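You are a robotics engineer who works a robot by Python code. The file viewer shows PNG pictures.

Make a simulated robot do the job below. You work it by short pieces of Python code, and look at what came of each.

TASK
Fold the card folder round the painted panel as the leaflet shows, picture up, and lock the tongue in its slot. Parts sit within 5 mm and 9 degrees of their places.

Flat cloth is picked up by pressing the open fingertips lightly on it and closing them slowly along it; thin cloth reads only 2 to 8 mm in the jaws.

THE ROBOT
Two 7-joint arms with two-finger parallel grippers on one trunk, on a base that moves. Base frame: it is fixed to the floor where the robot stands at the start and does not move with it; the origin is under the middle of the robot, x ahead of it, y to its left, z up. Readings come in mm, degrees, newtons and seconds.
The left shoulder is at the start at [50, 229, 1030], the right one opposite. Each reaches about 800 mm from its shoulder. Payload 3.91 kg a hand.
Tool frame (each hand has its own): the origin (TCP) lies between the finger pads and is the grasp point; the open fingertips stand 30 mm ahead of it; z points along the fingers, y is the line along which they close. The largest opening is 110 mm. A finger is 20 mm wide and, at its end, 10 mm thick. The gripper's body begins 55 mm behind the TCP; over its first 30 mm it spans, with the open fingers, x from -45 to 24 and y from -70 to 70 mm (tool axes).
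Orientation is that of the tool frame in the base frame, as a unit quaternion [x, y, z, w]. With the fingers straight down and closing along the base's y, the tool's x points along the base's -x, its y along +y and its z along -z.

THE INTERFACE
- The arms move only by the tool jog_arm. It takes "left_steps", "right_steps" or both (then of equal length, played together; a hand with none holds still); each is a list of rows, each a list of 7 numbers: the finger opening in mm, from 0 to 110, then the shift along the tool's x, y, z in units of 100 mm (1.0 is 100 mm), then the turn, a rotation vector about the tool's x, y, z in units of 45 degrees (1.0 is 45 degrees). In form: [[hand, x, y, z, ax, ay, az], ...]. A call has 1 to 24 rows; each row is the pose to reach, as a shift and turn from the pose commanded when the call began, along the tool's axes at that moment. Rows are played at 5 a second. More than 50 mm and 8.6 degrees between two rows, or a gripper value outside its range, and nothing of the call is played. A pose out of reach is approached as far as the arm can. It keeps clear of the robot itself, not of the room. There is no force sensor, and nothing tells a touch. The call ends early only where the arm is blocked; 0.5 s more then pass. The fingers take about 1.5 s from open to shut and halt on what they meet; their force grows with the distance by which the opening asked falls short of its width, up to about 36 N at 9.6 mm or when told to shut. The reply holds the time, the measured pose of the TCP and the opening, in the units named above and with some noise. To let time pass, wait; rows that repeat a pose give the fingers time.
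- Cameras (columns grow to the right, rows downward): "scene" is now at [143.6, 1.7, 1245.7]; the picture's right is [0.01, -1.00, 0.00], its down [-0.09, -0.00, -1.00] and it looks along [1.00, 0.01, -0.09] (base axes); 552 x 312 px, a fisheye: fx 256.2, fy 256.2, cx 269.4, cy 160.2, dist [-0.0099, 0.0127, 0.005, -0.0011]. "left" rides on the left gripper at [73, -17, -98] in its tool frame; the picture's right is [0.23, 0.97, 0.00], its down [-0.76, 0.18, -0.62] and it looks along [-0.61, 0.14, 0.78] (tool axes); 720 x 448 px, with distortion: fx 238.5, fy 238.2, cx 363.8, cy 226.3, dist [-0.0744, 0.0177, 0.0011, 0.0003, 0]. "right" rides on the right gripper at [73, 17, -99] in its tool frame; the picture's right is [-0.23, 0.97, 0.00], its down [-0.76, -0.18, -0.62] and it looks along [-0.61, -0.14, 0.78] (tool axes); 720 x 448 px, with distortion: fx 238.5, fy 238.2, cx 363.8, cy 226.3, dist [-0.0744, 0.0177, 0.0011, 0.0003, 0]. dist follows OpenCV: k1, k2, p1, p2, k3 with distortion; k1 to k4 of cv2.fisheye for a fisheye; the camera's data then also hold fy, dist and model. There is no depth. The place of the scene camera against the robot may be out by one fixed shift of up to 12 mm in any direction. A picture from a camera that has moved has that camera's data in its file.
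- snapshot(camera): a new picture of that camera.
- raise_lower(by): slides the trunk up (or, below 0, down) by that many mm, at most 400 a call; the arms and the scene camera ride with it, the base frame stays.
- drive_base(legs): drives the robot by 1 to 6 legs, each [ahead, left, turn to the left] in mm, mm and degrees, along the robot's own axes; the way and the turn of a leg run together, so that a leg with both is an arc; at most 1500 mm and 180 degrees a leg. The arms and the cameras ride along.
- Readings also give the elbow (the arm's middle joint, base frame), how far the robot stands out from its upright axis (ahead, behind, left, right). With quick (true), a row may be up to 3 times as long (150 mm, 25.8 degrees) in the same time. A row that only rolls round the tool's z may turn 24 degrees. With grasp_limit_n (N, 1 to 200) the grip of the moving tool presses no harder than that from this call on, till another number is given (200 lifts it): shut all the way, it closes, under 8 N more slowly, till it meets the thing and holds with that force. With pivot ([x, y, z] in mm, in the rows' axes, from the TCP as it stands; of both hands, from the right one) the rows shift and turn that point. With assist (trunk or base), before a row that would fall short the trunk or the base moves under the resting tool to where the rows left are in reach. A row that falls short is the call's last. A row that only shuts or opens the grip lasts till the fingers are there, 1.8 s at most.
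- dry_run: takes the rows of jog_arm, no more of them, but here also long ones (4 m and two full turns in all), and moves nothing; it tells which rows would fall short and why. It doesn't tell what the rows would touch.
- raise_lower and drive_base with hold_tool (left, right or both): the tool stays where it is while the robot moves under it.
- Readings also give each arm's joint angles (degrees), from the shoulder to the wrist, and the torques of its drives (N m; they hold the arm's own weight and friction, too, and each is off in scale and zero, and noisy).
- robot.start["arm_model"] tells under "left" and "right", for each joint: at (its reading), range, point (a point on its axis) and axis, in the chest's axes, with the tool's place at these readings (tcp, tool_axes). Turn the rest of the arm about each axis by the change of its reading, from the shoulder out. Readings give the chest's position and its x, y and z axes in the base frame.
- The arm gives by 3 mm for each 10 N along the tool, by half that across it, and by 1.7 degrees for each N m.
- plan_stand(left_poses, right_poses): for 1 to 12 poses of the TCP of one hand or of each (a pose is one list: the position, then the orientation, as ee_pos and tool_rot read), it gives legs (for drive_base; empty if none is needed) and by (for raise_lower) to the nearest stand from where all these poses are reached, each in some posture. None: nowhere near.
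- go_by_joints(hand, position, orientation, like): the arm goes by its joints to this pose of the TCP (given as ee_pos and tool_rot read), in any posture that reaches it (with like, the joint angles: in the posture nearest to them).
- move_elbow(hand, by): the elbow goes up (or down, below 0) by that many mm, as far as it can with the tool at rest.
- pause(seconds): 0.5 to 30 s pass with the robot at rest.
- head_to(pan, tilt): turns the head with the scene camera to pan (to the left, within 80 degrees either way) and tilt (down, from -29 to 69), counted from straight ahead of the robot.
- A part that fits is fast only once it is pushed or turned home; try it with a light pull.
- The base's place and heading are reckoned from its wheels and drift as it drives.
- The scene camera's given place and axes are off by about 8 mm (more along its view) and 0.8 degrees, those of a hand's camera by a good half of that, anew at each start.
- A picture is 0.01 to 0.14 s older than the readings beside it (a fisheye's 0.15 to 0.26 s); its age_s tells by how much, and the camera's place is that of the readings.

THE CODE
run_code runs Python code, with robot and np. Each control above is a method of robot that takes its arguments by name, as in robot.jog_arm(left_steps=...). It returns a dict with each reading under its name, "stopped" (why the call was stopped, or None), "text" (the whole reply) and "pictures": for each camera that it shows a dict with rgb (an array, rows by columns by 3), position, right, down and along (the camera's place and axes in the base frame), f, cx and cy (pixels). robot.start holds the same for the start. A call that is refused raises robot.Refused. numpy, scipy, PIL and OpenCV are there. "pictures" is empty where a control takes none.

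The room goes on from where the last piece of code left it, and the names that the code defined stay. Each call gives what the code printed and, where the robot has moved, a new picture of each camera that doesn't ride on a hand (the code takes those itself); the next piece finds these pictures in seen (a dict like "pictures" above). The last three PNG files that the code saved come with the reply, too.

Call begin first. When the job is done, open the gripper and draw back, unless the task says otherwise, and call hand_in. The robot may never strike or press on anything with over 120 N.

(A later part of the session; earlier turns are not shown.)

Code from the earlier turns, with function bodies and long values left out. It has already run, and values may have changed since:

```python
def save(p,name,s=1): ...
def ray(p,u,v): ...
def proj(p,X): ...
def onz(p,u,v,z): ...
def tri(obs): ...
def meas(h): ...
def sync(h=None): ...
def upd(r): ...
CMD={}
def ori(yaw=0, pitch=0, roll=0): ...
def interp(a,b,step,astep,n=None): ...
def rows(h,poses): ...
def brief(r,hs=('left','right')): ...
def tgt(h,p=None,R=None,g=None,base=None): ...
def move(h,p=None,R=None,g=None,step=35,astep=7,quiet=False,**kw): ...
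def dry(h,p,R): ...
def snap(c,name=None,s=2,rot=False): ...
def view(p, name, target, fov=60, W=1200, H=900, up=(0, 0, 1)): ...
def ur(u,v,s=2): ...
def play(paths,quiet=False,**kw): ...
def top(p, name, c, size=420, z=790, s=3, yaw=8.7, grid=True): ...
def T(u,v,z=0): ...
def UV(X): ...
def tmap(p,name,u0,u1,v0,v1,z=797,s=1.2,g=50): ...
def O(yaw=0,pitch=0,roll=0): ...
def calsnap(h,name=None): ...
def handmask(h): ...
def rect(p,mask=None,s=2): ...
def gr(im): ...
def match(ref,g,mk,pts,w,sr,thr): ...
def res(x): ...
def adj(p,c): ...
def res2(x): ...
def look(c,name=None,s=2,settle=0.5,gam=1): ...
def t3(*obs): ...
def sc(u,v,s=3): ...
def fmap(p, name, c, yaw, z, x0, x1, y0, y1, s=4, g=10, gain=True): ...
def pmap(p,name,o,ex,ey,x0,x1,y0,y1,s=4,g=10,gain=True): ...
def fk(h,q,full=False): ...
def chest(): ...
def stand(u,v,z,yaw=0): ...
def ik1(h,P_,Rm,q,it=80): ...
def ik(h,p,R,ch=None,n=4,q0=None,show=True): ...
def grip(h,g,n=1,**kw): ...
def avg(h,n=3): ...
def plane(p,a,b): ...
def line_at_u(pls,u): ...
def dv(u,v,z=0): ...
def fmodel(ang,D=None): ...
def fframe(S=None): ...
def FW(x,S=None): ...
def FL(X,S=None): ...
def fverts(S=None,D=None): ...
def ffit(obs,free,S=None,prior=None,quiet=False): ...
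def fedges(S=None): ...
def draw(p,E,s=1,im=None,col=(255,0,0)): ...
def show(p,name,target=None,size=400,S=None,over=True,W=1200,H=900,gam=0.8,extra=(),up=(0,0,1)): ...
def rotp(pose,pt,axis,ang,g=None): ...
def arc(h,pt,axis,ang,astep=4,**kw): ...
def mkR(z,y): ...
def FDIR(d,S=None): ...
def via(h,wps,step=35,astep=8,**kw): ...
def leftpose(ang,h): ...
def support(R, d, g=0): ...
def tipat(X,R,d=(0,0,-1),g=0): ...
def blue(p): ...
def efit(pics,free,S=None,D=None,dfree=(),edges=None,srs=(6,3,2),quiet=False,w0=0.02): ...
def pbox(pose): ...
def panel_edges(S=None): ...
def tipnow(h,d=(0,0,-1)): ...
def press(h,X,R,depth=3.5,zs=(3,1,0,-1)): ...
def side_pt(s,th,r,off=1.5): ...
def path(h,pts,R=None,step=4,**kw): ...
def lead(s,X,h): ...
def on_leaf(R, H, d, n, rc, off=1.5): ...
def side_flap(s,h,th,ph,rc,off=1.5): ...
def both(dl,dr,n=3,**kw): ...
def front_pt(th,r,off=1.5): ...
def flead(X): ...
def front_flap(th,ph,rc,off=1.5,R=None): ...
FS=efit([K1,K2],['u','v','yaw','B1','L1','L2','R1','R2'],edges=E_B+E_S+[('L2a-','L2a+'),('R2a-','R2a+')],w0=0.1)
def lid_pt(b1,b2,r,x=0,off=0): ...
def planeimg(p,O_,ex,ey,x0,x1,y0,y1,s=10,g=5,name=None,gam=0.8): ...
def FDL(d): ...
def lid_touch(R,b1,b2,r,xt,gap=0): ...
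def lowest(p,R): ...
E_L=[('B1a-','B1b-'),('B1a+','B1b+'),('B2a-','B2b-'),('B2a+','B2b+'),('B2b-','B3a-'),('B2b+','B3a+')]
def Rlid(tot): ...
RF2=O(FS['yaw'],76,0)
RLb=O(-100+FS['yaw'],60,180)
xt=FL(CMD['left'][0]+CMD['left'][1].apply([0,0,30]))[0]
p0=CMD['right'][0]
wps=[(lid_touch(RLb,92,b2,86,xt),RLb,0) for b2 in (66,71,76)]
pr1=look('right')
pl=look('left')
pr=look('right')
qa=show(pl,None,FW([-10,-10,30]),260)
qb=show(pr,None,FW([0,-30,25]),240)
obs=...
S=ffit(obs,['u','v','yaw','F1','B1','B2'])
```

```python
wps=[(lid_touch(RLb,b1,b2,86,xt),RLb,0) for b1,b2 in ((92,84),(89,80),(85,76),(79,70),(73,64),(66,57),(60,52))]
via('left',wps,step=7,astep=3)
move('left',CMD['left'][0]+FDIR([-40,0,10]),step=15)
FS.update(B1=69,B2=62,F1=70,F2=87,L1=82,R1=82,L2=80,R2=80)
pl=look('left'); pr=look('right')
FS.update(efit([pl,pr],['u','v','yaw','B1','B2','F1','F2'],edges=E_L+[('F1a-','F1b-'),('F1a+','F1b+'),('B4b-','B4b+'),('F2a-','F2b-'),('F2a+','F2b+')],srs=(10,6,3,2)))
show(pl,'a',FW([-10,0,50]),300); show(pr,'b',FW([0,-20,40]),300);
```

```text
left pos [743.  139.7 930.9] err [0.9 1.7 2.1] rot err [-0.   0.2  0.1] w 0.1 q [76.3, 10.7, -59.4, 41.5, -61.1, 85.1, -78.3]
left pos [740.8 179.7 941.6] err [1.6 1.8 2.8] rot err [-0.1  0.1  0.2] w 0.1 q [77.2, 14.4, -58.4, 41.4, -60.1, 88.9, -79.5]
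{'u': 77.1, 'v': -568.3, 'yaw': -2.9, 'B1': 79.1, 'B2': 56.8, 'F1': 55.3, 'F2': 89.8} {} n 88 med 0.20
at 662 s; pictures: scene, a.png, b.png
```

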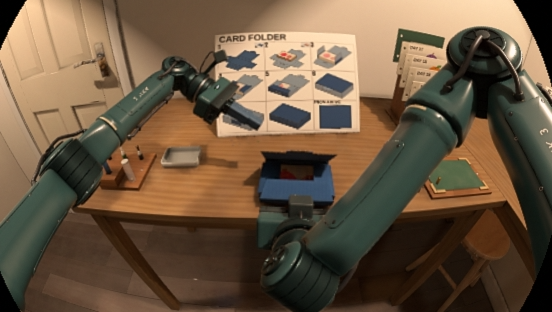

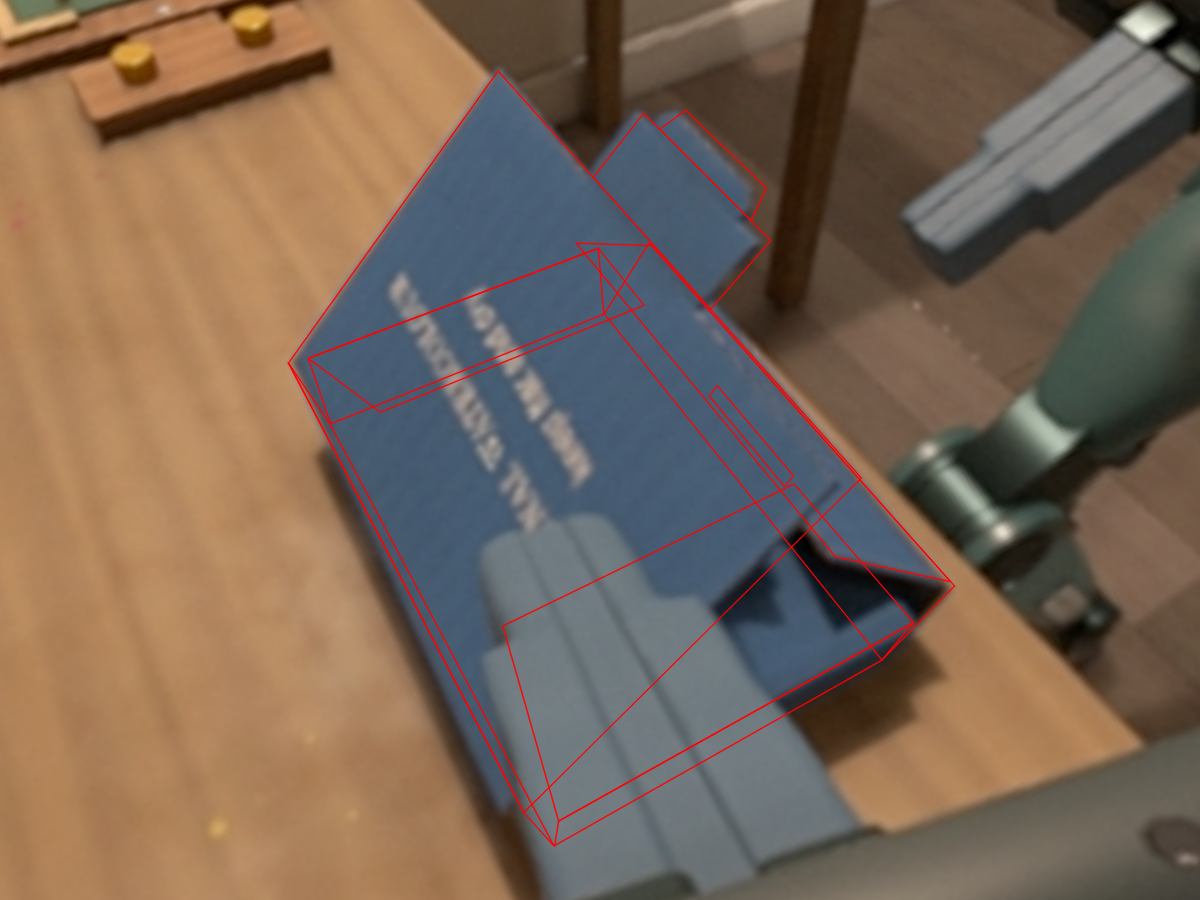

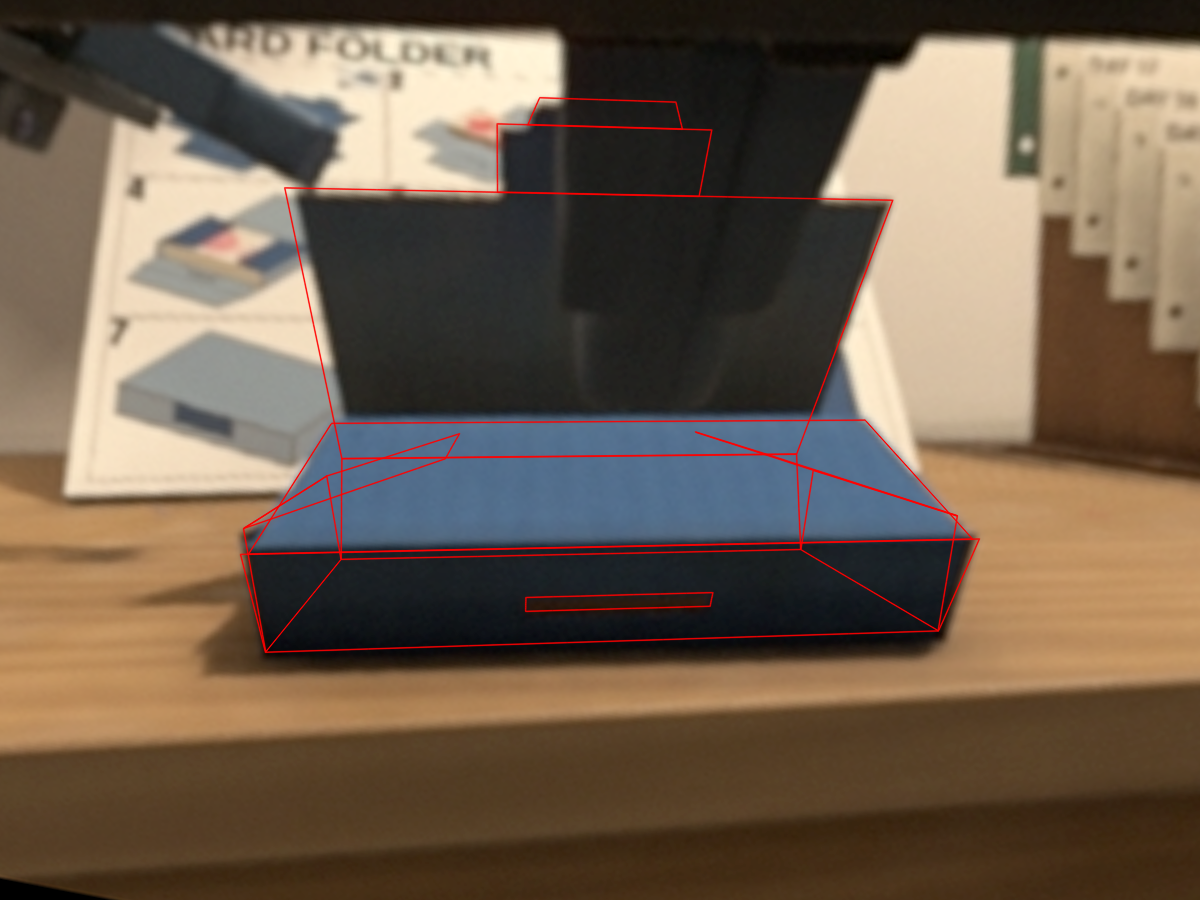

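```python
qa=show(pl,None,FW([-10,0,50]),300); qb=show(pr,None,FW([0,-20,40]),300)
obs=[(qb,'F1b-',(247,553)),(qb,'F1b+',(974,539)),(qb,'F1a-',(268,655)),(qb,'F1a+',(940,636)),(qb,'B2b-',(297,196)),(qb,'B2b+',(890,203)),(qb,'F2b-',(335,417)),(qb,'F2b+',(860,414)),
     (qa,'F1b-',(951,586)),(qa,'B2b+',(499,68)),(qa,'B2b-',(840,482)),(qa,'B2a+',(292,363)),(qa,'B2a-',(503,812)),(qa,'B3b+',(641,113)),(qa,'B3b-',(760,241)),(qa,'F2b-',(833,557))]
FS.update(ffit(obs,['u','v','yaw','F1','F2','B1','B2']))
show(pl,'a',FW([-10,0,50]),300); show(pr,'b',FW([0,-20,40]),300);
```

```text
{'u': 76.9, 'v': -569.5, 'yaw': -4.3, 'F1': 56.0, 'F2': 87.3, 'B1': 76.0, 'B2': 59.8} res [7.1 6.8 5.8 3.7 7.6 5.8 1.9 9.5 4.2 2.4 3.1 8.  2.3 2.6 2.6 3.3]
at 662 s; pictures: a.png, b.png
```

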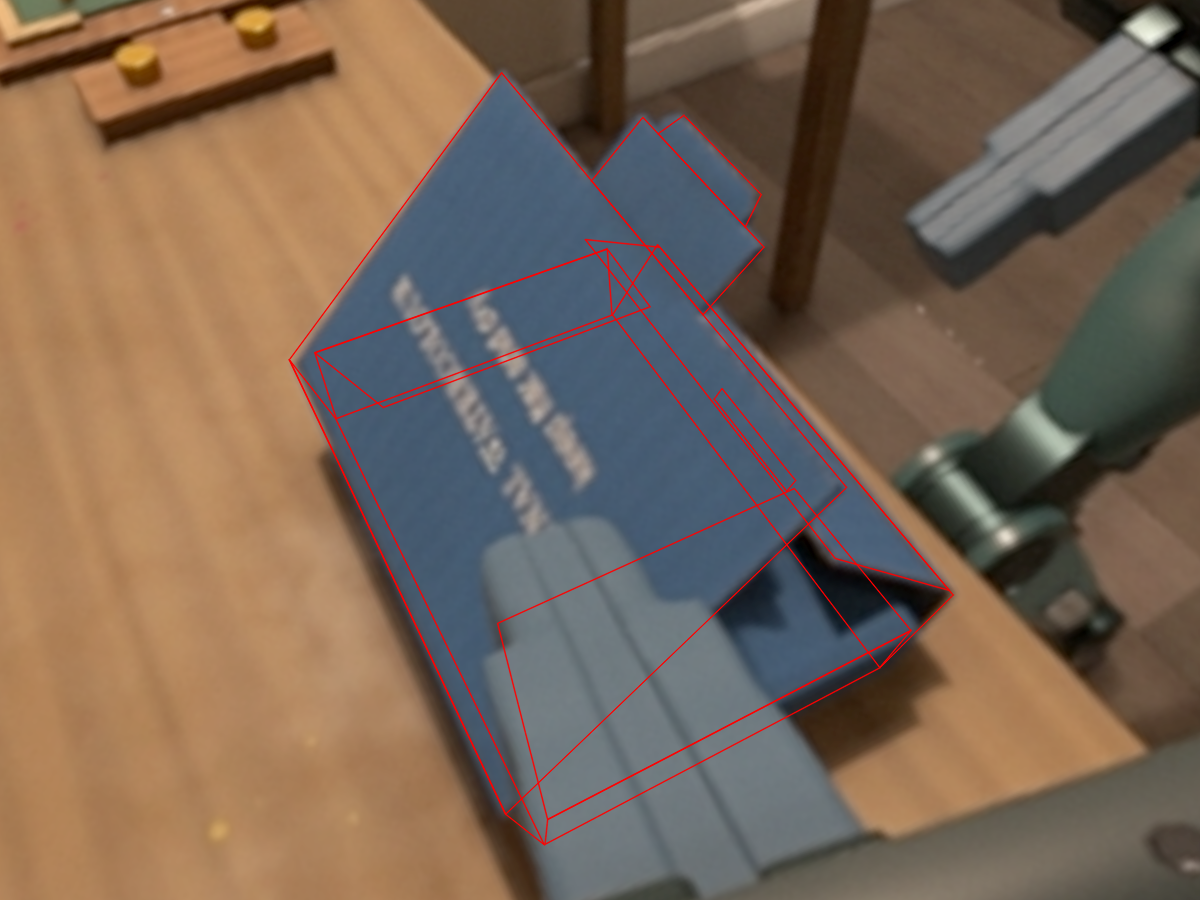

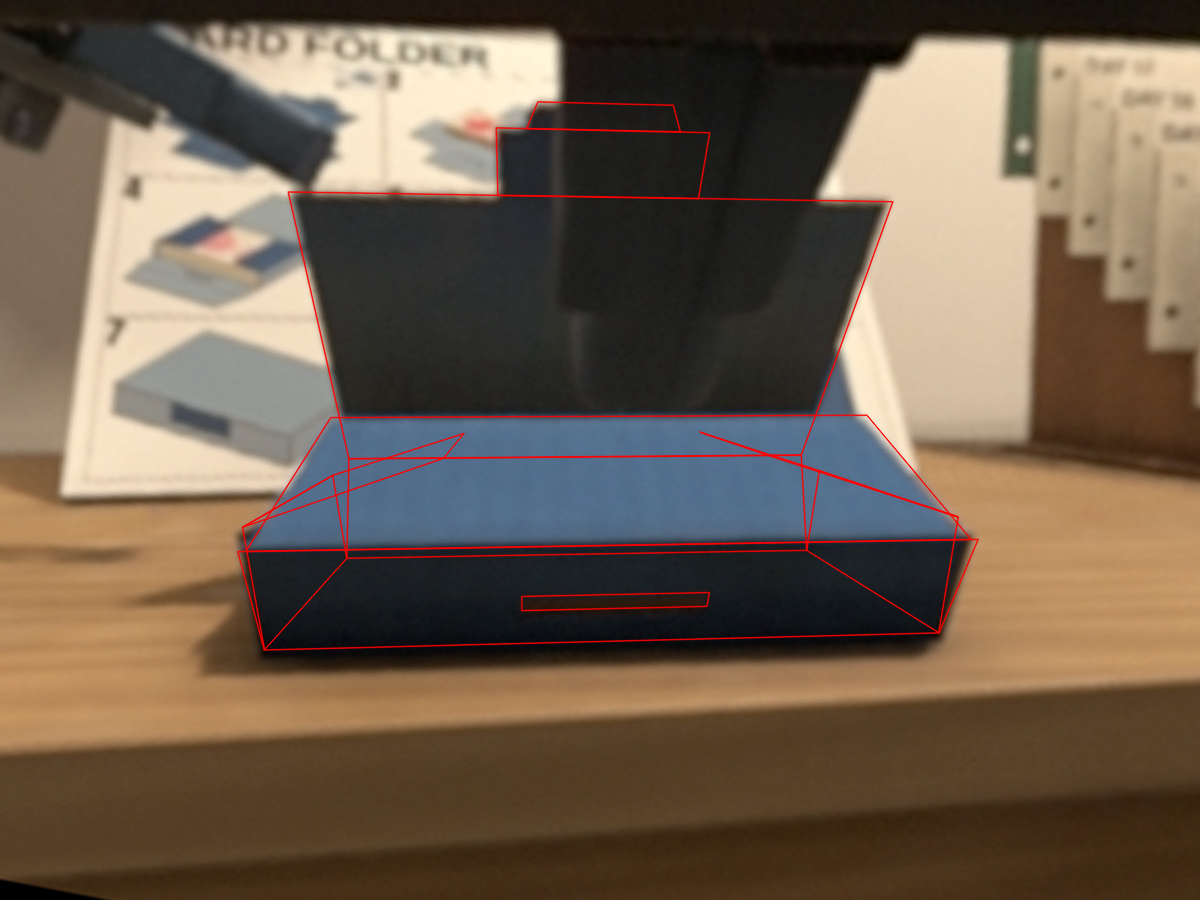

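```python
RLb=O(-100+FS['yaw'],60,180)
wps=[(lid_touch(RLb,70,52,76,-30,6),RLb,0)]+[(lid_touch(RLb,b1,b2,76,-30),RLb,0) for b1,b2 in ((76,58),(80,64),(84,69),(87,73),(89,78),(90,83))]
via('left',wps,step=7,astep=3)
RT=O(FS['yaw'],22,0)
ik('right',tipat(FW([5,46,34]),RT),RT,n=0)
via('right',[(FW([5,-95,115]),O(FS['yaw'],42,0),0),(FW([5,-20,110]),RT,0),(tipat(FW([5,44,50]),RT),RT,0)],step=20,astep=6)
FS.update(B1=90,B2=83,F1=52,F2=105)
pl=look('left'); pr=look('right')
show(pl,'a',FW([-10,10,30]),260); show(pr,'b',FW([0,20,30]),260);
```

```text
left pos [675.  125.  871.2] err [1.8 2.4 2.4] rot err [-0.2  0.1 -0.3] w 0.1 q [63.4, 22.2, -60.8, 70.2, -64.0, 72.6, -70.2]
   margin 39 [ 100   20 -108   84 -100   69 -108] elbow [-109. -820. 1105.]
right pos [739.6  67.5 881.4] err [-0.   0.6 -1.2] rot err [-0. -0. -0.] w 0.1 q [105.2, 18.6, -112.0, 83.8, -94.9, 67.0, -108.4]
at 671 s; pictures: scene, a.png, b.png
```

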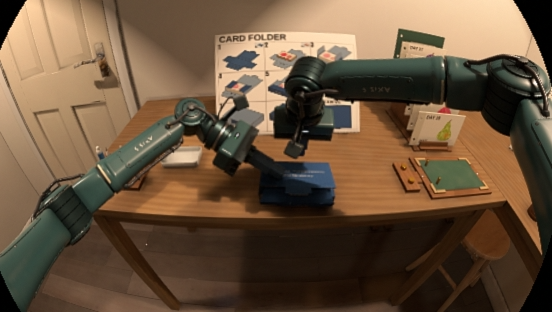

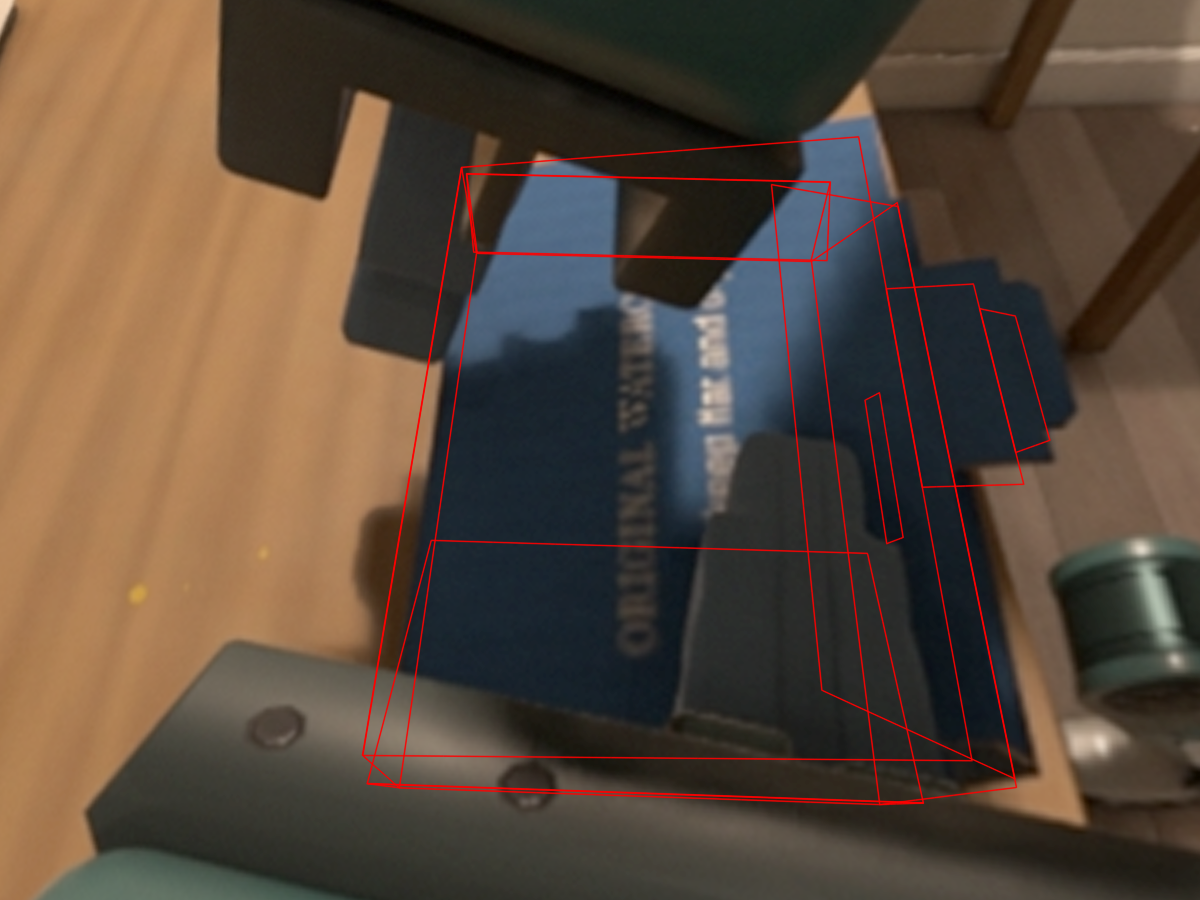

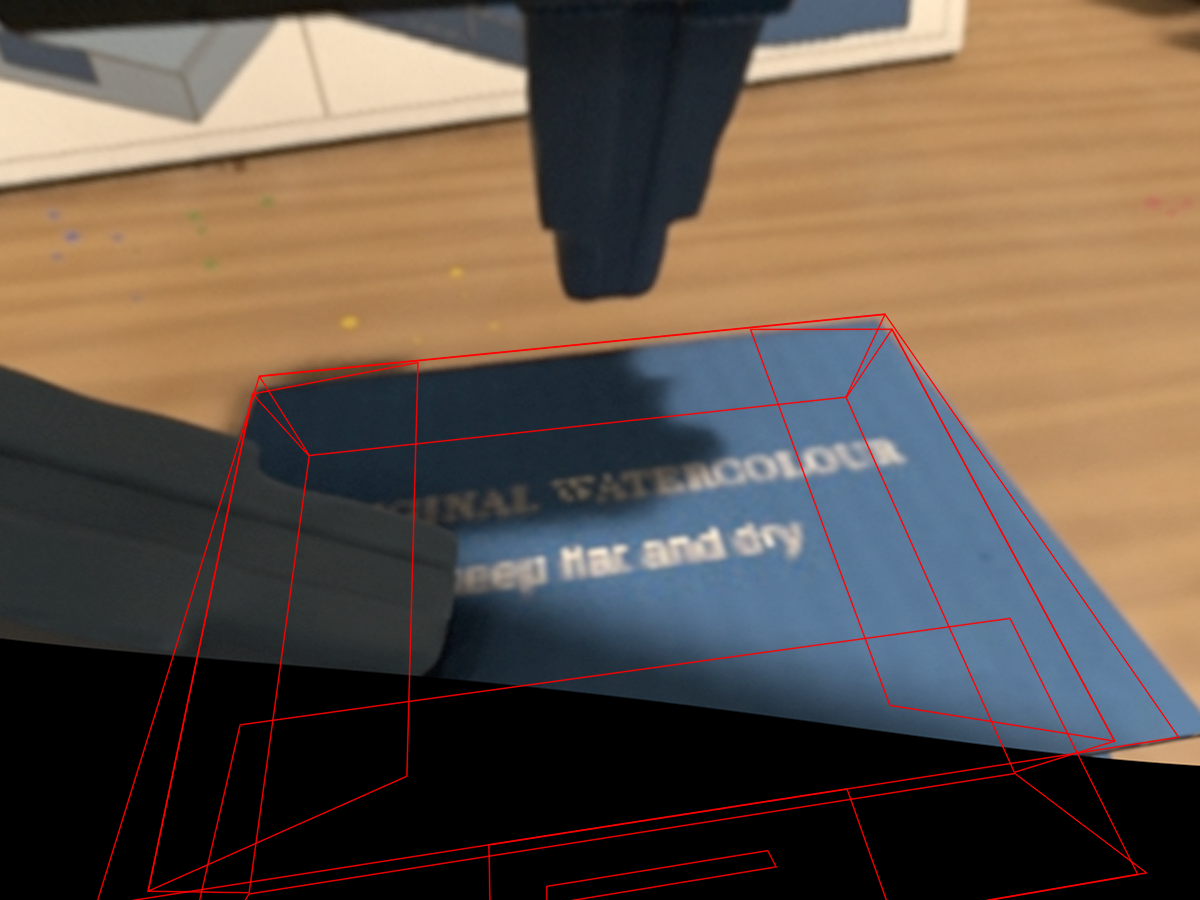

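```python
qa=show(pl,None,FW([-10,10,30]),260); qb=show(pr,None,FW([0,20,30]),260)
obs=[(qb,'B2a+',(880,319)),(qb,'B2a-',(255,390)),(qb,'B2b+',(1215,731)),
     (qa,'F1b-',(1040,773)),(qa,'B2b+',(872,116)),(qa,'B3b+',(997,259)),(qa,'B3b-',(1054,461)),(qa,'B3a-',(955,466)),(qa,'F1b+',(915,200))]
FS.update(ffit(obs,['u','v','yaw','F1','B1','B2']))
show(pl,'a',FW([-10,10,30]),260); show(pr,'b',FW([0,20,30]),260); print(tipnow('left'),tipnow('right'))
```

```text
{'u': 73.3, 'v': -568.7, 'yaw': -3.4, 'F1': 52.8, 'B1': 89.3, 'B2': 80.2} res [ 2.4  5.2  3.3 10.5  4.   4.3  1.1  9.1 11. ]
[-37.4 -17.6  46.1] [ 6.2 46.7 50.5]
at 671 s; pictures: a.png, b.png
```

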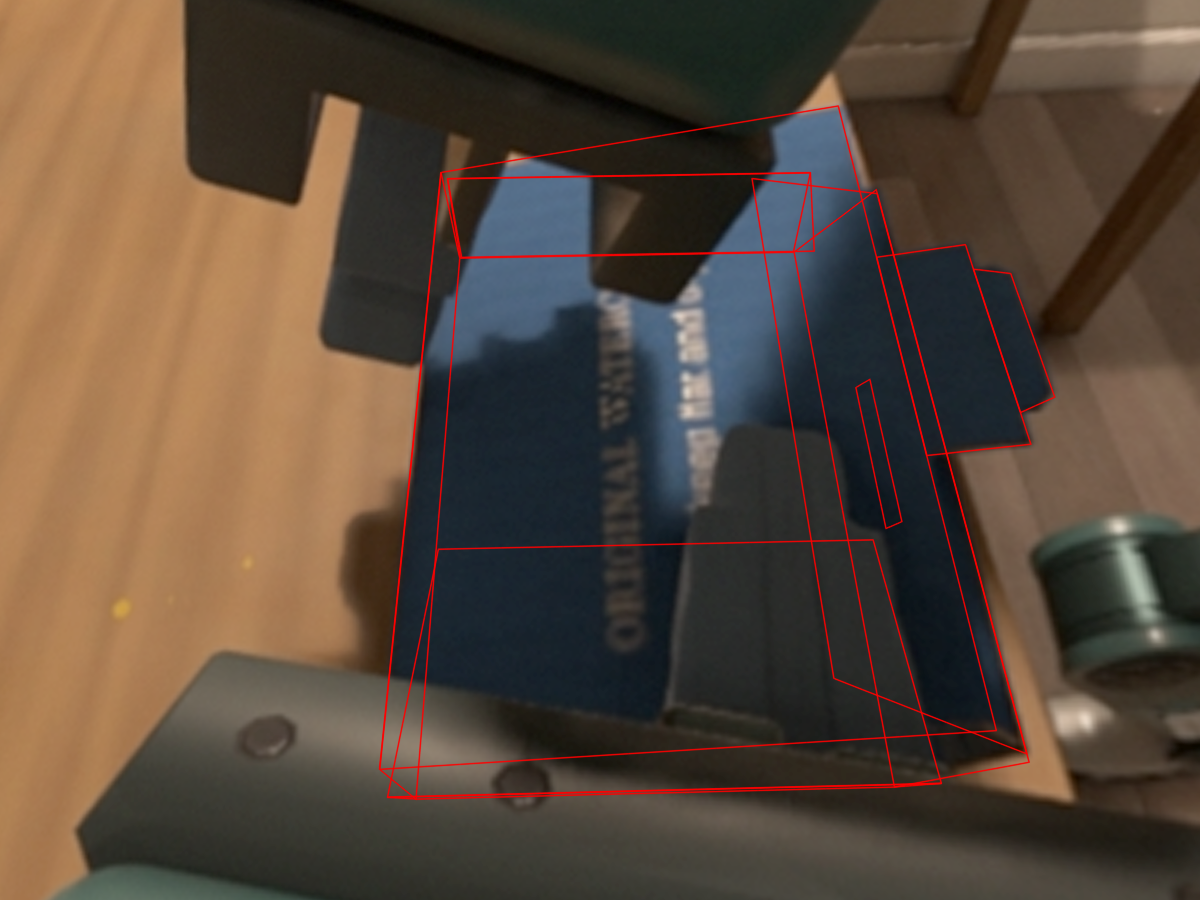

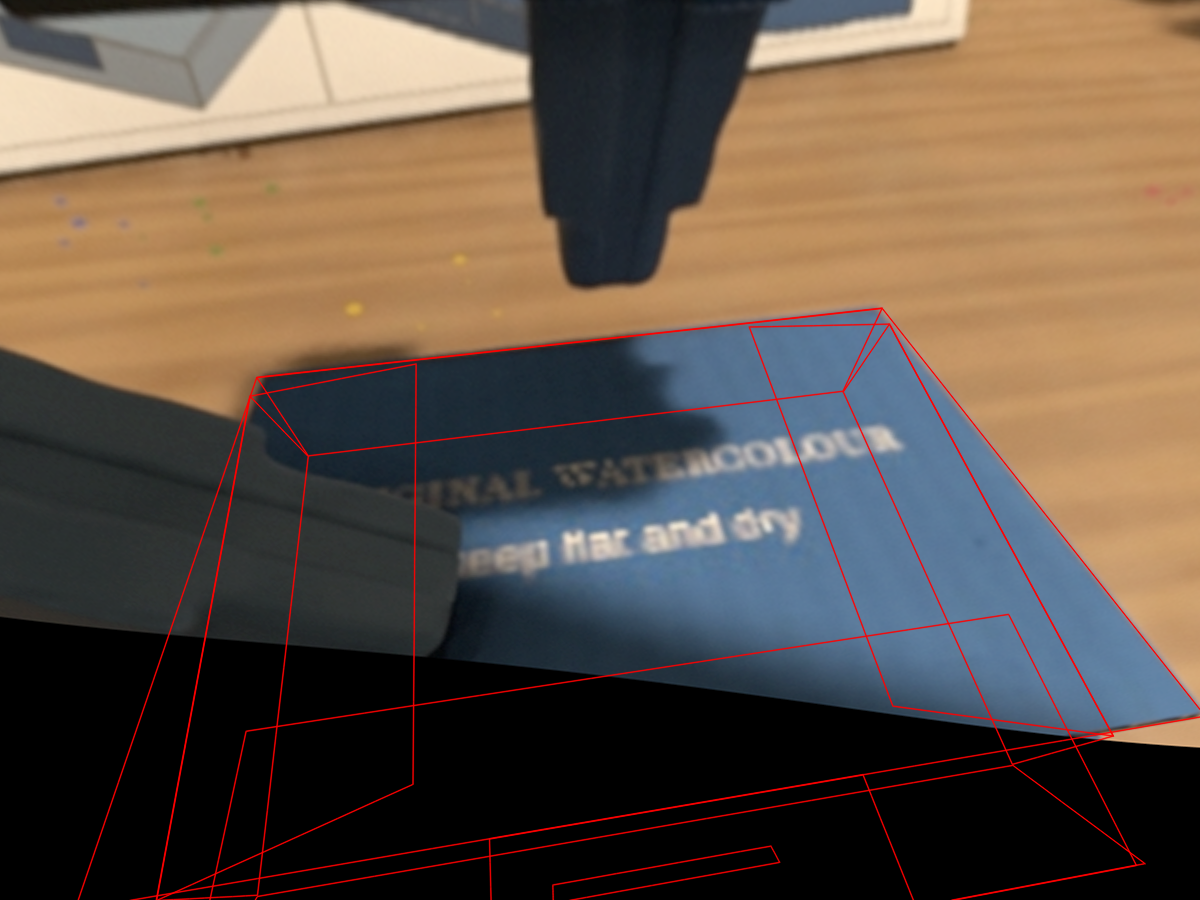

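```python
move('left',CMD['left'][0]+[0,0,-4],step=2,quiet=True)
move('right',tipat(FW([-3,41,44]),RT),RT,step=6,quiet=True)
for z in (39,37,35,33.5,32.5):
    r=move('right',tipat(FW([-3,41,z]),RT),RT,step=3,quiet=True); print(z,tipnow('right'),r['right_joint torques'])
for y,z in ((44,32.3),(47,31.8),(50,31),(53,30)):
    r=move('right',tipat(FW([-3,y,z]),RT),RT,step=1.5,quiet=True); print(y,z,tipnow('right'),r['right_joint torques'])
pl=look('left'); pr=look('right')
FS.update(B1=70,B2=103)
show(pl,'a',FW([-10,10,30]),260); show(pr,'b',FW([0,20,30]),260); print(tipnow('left'),tipnow('right'))
```

```text
39 [-2.9 41.6 39.2] [13.04, 0.33, 6.39, -1.18, -0.37, -0.22, 0.03]
37 [-2.9 42.8 36.1] [13.46, 0.32, 6.47, -1.65, -0.36, -0.18, 0.0]
35 [-2.9 41.9 35.8] [13.45, 0.68, 6.64, -1.35, -0.35, -0.24, -0.01]
33.5 [-1.8 42.8 32.1] [13.58, 0.28, 6.54, -1.46, -0.34, -0.21, -0.01]
32.5 [-1.9 42.8 32. ] [12.56, 0.8, 6.07, -1.2, -0.37, -0.35, -0.03]
44 32.3 [-1.5 44.4 32.8] [12.61, 0.14, 6.31, -1.99, -0.31, -0.24, -0.06]
47 31.8 [-3.3 47.  32.6] [12.57, 0.29, 5.85, -1.9, -0.36, -0.28, -0.12]
50 31 [-3.2 49.2 30.2] [12.66, 0.09, 5.94, -1.82, -0.31, -0.2, -0.12]
53 30 [-2.1 52.7 30.7] [12.12, 0.15, 5.44, -1.94, -0.37, -0.33, -0.09]
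[-35.7 -18.1  40.9] [-2.2 52.9 30.6]
at 680 s; pictures: scene, a.png, b.png
```

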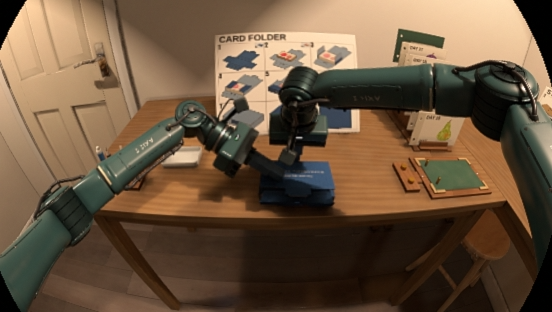

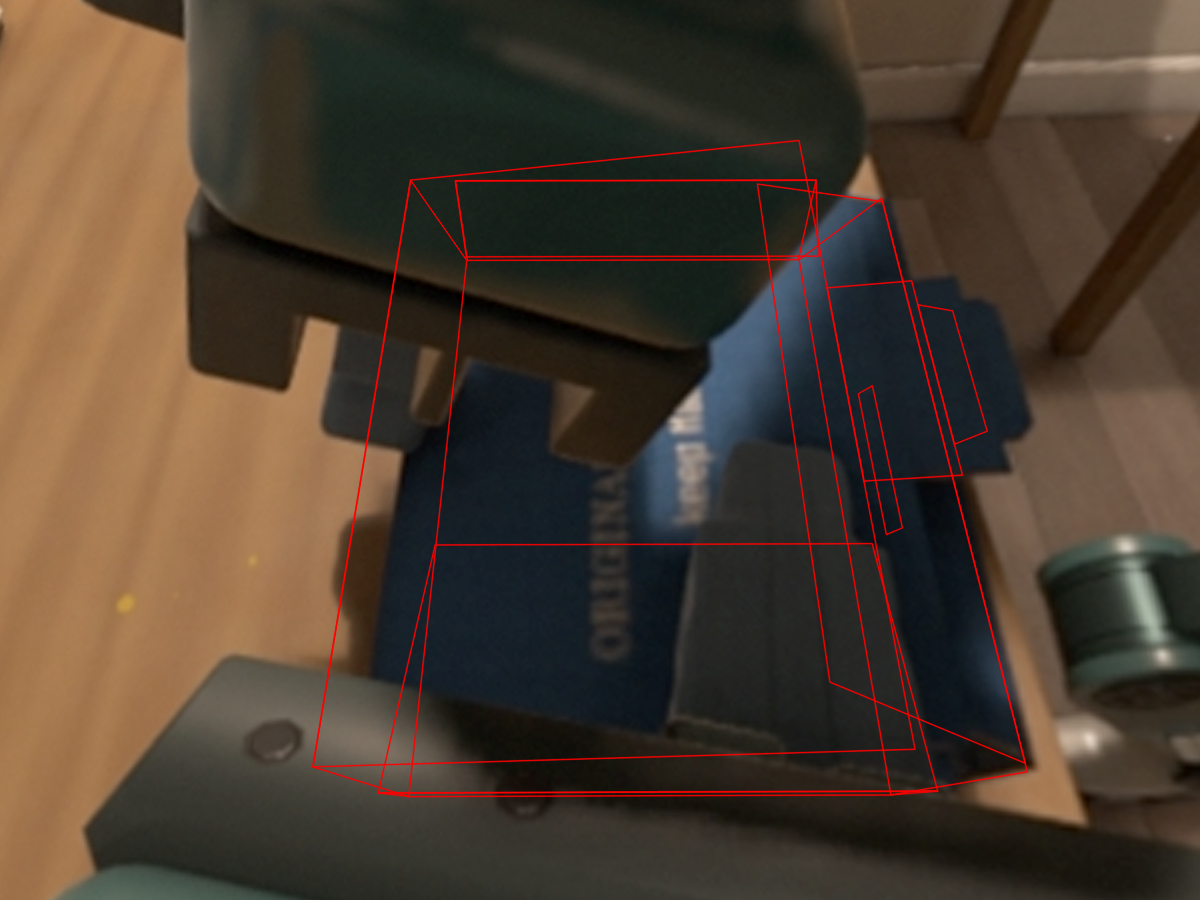

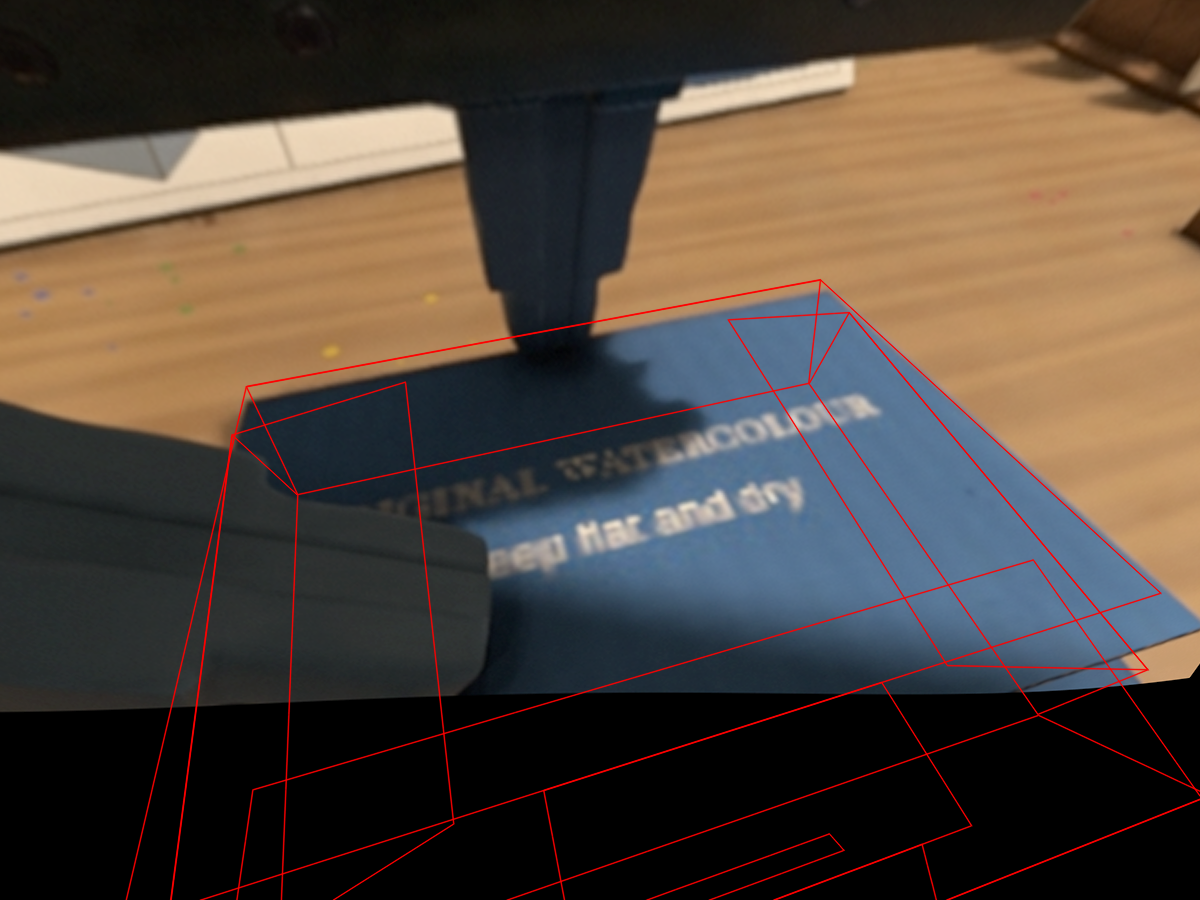

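```python
move('right',tipat(FW([-3,53,38]),RT),RT,step=4,quiet=True)
move('right',tipat(FW([-3,42,38]),RT),RT,step=6,quiet=True)
for z in (33,31,29.5,28.3):
    r=move('right',tipat(FW([-3,42,z]),RT),RT,step=3,quiet=True); print(z,tipnow('right'),r['right_joint torques'])
for y,z in ((45,28),(48,27.4),(51,26.7),(54,25.9)):
    r=move('right',tipat(FW([-3,y,z]),RT),RT,step=1.5,quiet=True); print(y,z,tipnow('right'),r['right_joint torques'])
pl=look('left'); pr=look('right')
FS.update(B1=70,B2=103)
show(pl,'a',FW([-10,10,30]),260); show(pr,'b',FW([0,20,30]),260); print(tipnow('left'),tipnow('right'))
```

```text
33 [-3.  41.9 32.6] [13.9, 0.5, 6.42, -1.55, -0.26, -0.15, -0.01]
31 [-3.  41.8 32.5] [11.77, 0.51, 5.56, -1.18, -0.22, -0.37, 0.0]
29.5 [-3.  41.9 32.4] [10.81, 0.28, 4.98, -1.13, -0.15, -0.4, 0.0]
28.3 [-3.  42.5 32.1] [9.45, -0.63, 4.28, -0.73, 0.22, -0.31, -0.03]
45 28 [-3.5 46.  32.1] [10.34, -0.25, 4.73, -1.02, 0.05, -0.28, -0.09]
48 27.4 [-2.6 48.3 30.5] [10.63, -0.38, 4.66, -1.17, 0.04, -0.24, -0.08]
51 26.7 [-3.5 52.5 29.2] [10.71, -0.27, 5.0, -1.18, 0.05, -0.24, -0.06]
54 25.9 [-3.1 54.5 27.2] [11.59, 0.07, 5.16, -1.77, -0.32, -0.38, -0.04]
[-35.6 -18.2  40.9] [-3.1 54.6 27.1]
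at 688 s; pictures: scene, a.png, b.png
```

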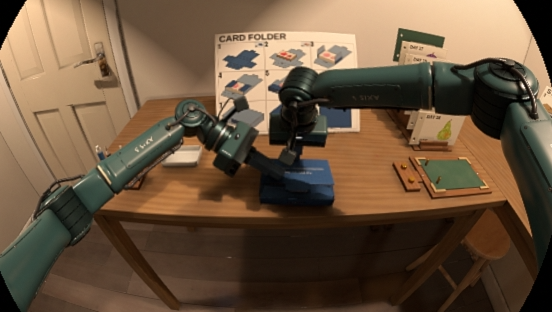

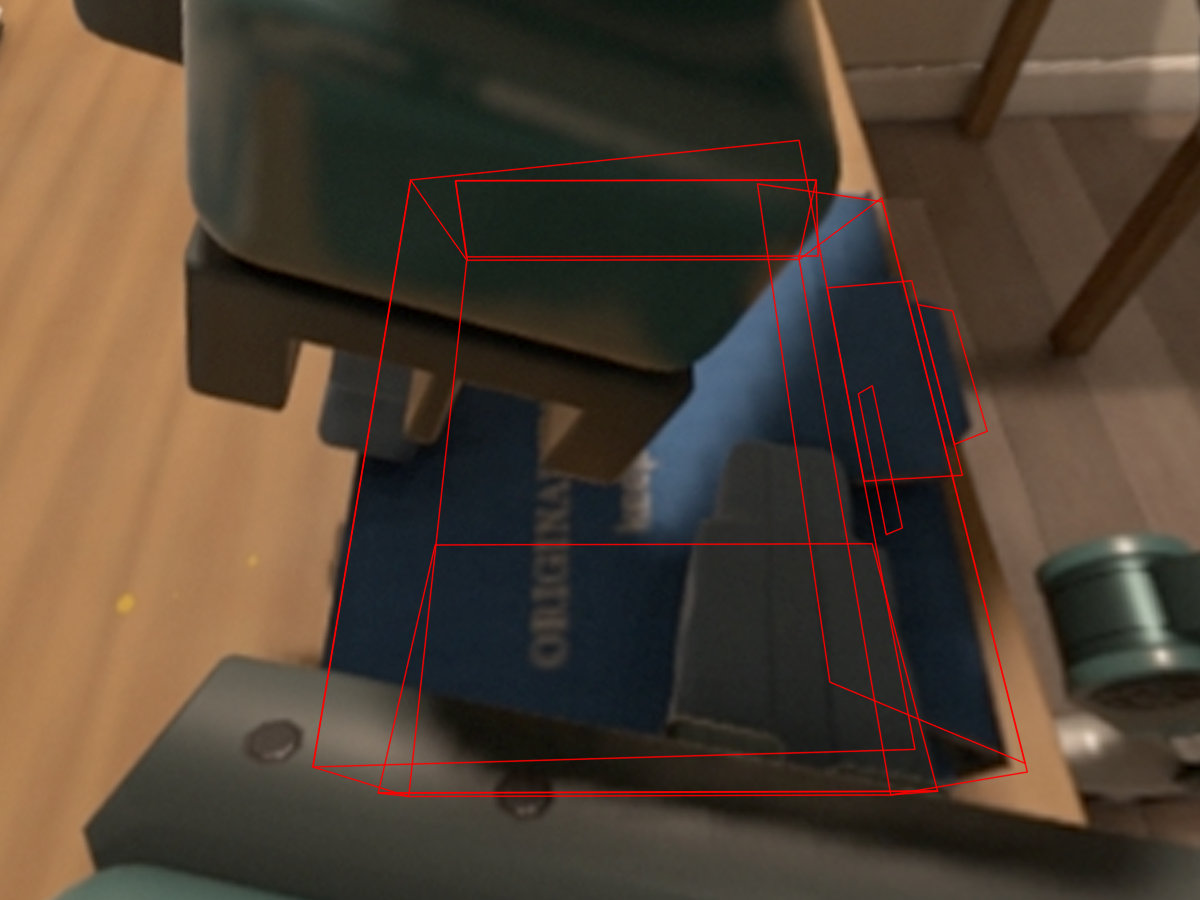

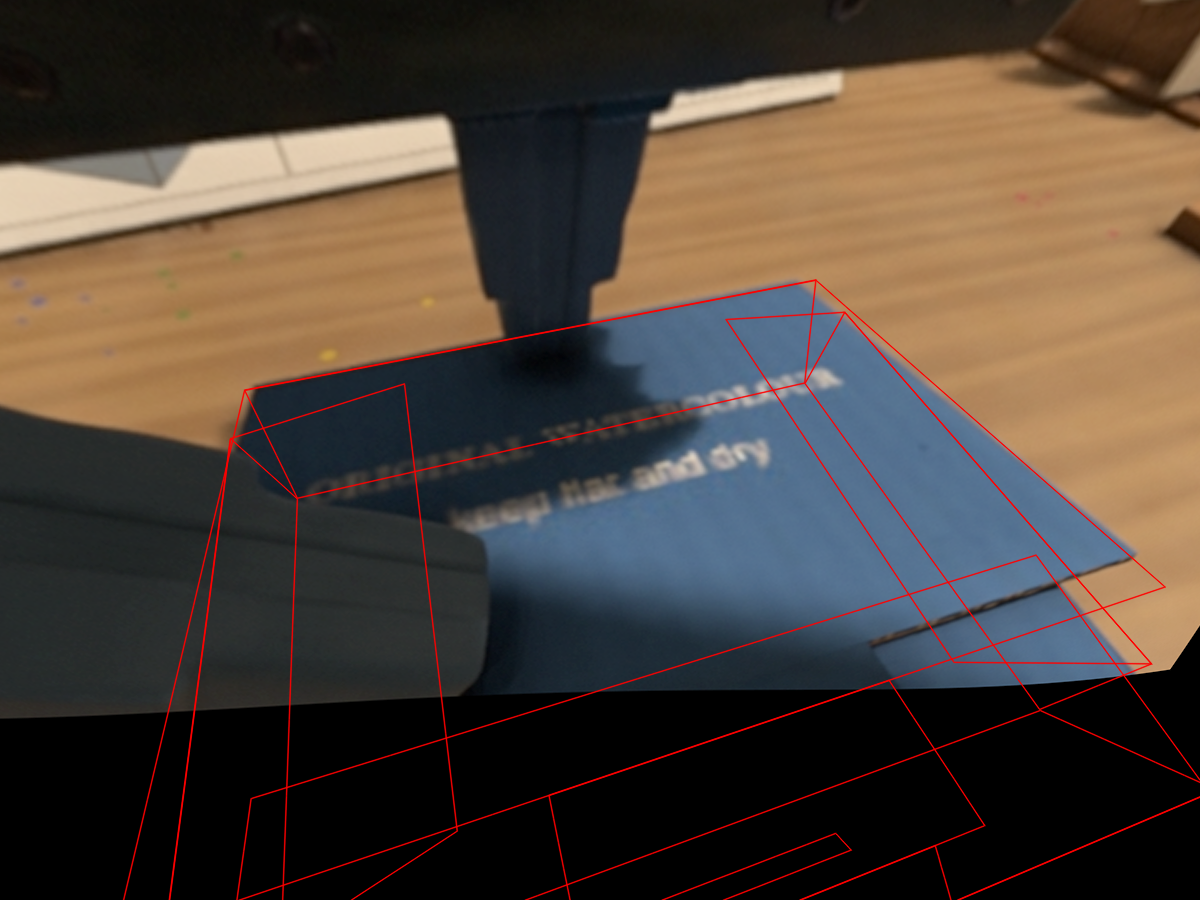

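```python
qa=show(pl,None,FW([-10,10,30]),260); qb=show(pr,None,FW([0,20,30]),260)
obs=[(qb,'B2a+',(801,282)),(qb,'B2a-',(251,386)),(qb,'B2b+',(1137,554)),(qb,'B3a+',(869,643)),
     (qa,'F1b-',(1008,764)),(qa,'B3b-',(945,477)),(qa,'F1b+',(871,193))]
S=ffit(obs,['F1','B1','B2','yaw','v']); 
show(pl,'a',FW([-10,10,30]),260,S=S); show(pr,'b',FW([0,20,30]),260,S=S);
```

```text
{'F1': 63.0, 'B1': 60.4, 'B2': 111.1, 'yaw': -3.2, 'v': -568.6} res [6.  3.6 1.  0.5 4.7 9.8 5.6]
at 688 s; pictures: a.png, b.png
```

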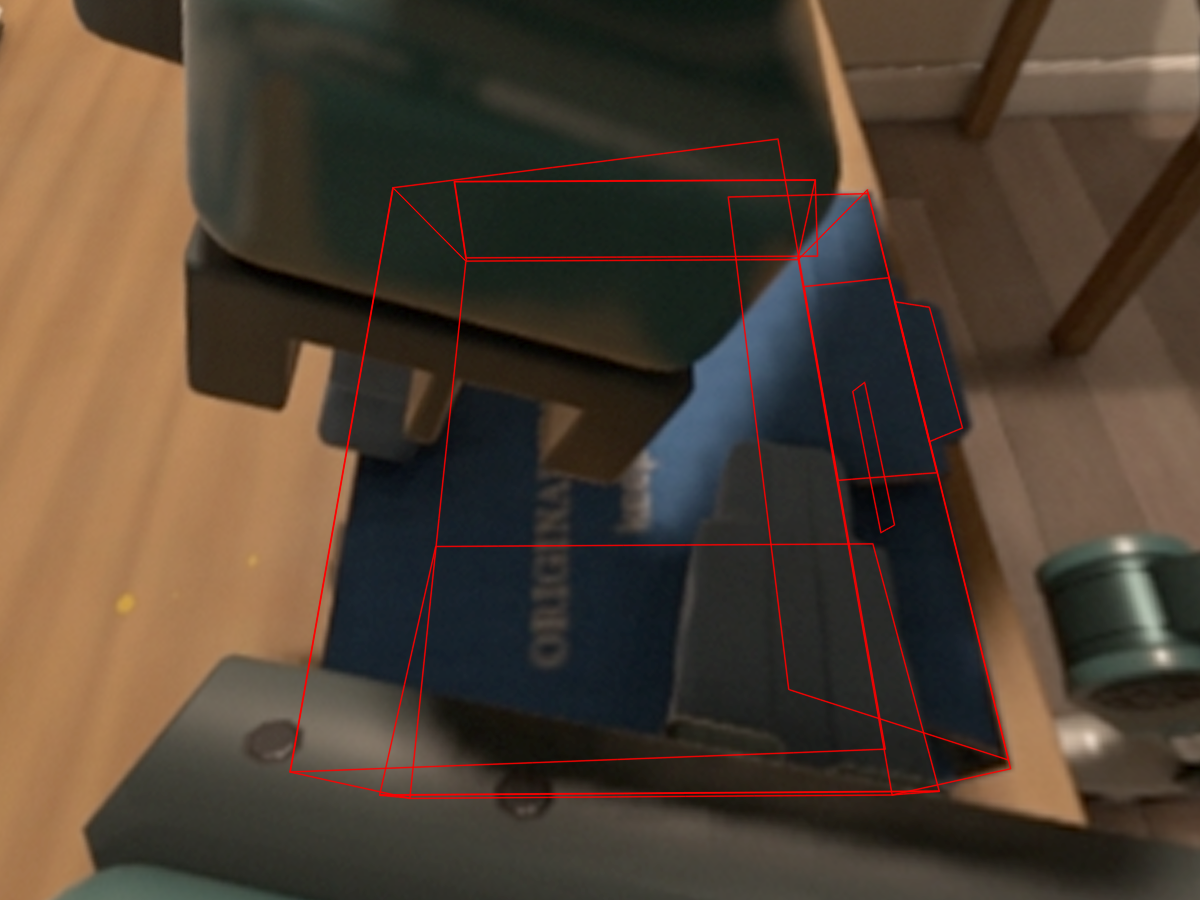

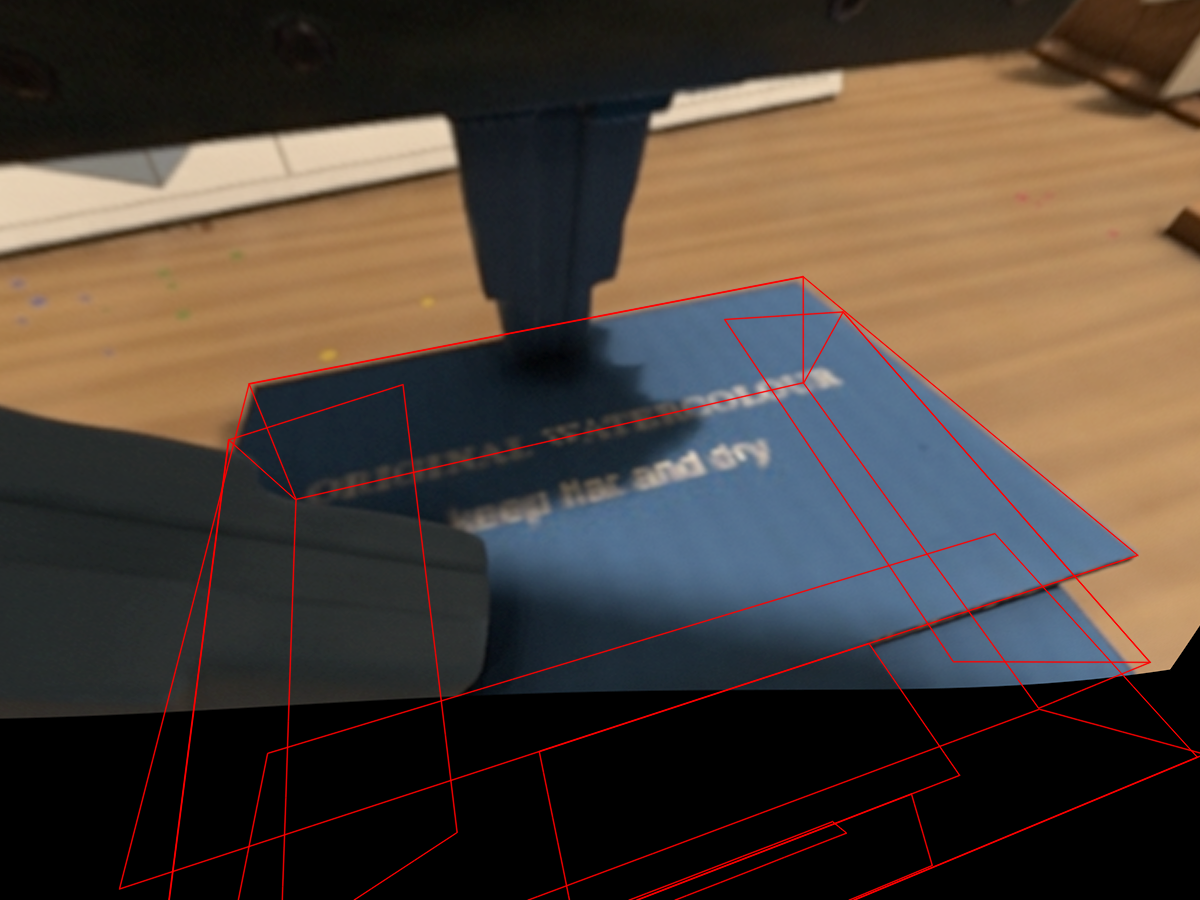

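```python
move('left',CMD['left'][0]+[0,0,-2.5],step=2,quiet=True); upd(robot.pause(seconds=1))
via('right',[(tipat(FW([-3,52,31]),RT),RT,0),(tipat(FW([-3,51,42]),RT),RT,0)],step=3)
via('right',[(tipat(FW([10,50,90]),RT),RT,0),(FW([110,0,170]),O(FS['yaw']+30,25,0),0)],step=20,astep=6)
p0=CMD['left'][0]
via('left',[(p0+FDIR([0,1,10]),RLb,0),(p0+FDIR([0,5,30]),RLb,0),(p0+FDIR([-10,8,55]),RLb,0),(p0+FDIR([-60,-20,75]),RLb,0)],step=7)
FS.update(B1=68,B2=84,F1=60,F2=87,u=74.5)
pl=look('left'); pr=look('right'); ps=look('scene')
show(pl,'a',FW([-10,0,40]),280); show(pr,'b',FW([0,0,40]),280); show(ps,'c',FW([0,0,40]),280);
```

```text
right pos [743.1  75.4 874.1] err [ 0.9 -1.1 -0.5] rot err [-0.1 -0.2 -0.2] w 0.1 q [104.9, 16.6, -113.1, 81.9, -94.4, 65.8, -108.1]
right pos [702.9 -40.1 972.6] err [-0.8  0.5  1.1] rot err [ 0.1 -0.  -0.2] w 0.1 q [115.1, 46.6, -106.7, 103.6, -85.5, 66.1, -149.5]
left pos [647.6 181.4 937. ] err [-0.1  0.9 -0.3] rot err [-0.1  0.2 -0.4] w 0.1 q [67.5, 33.1, -58.1, 80.4, -58.3, 77.2, -64.3]
at 701 s; pictures: scene, a.png, b.png, c.png
```

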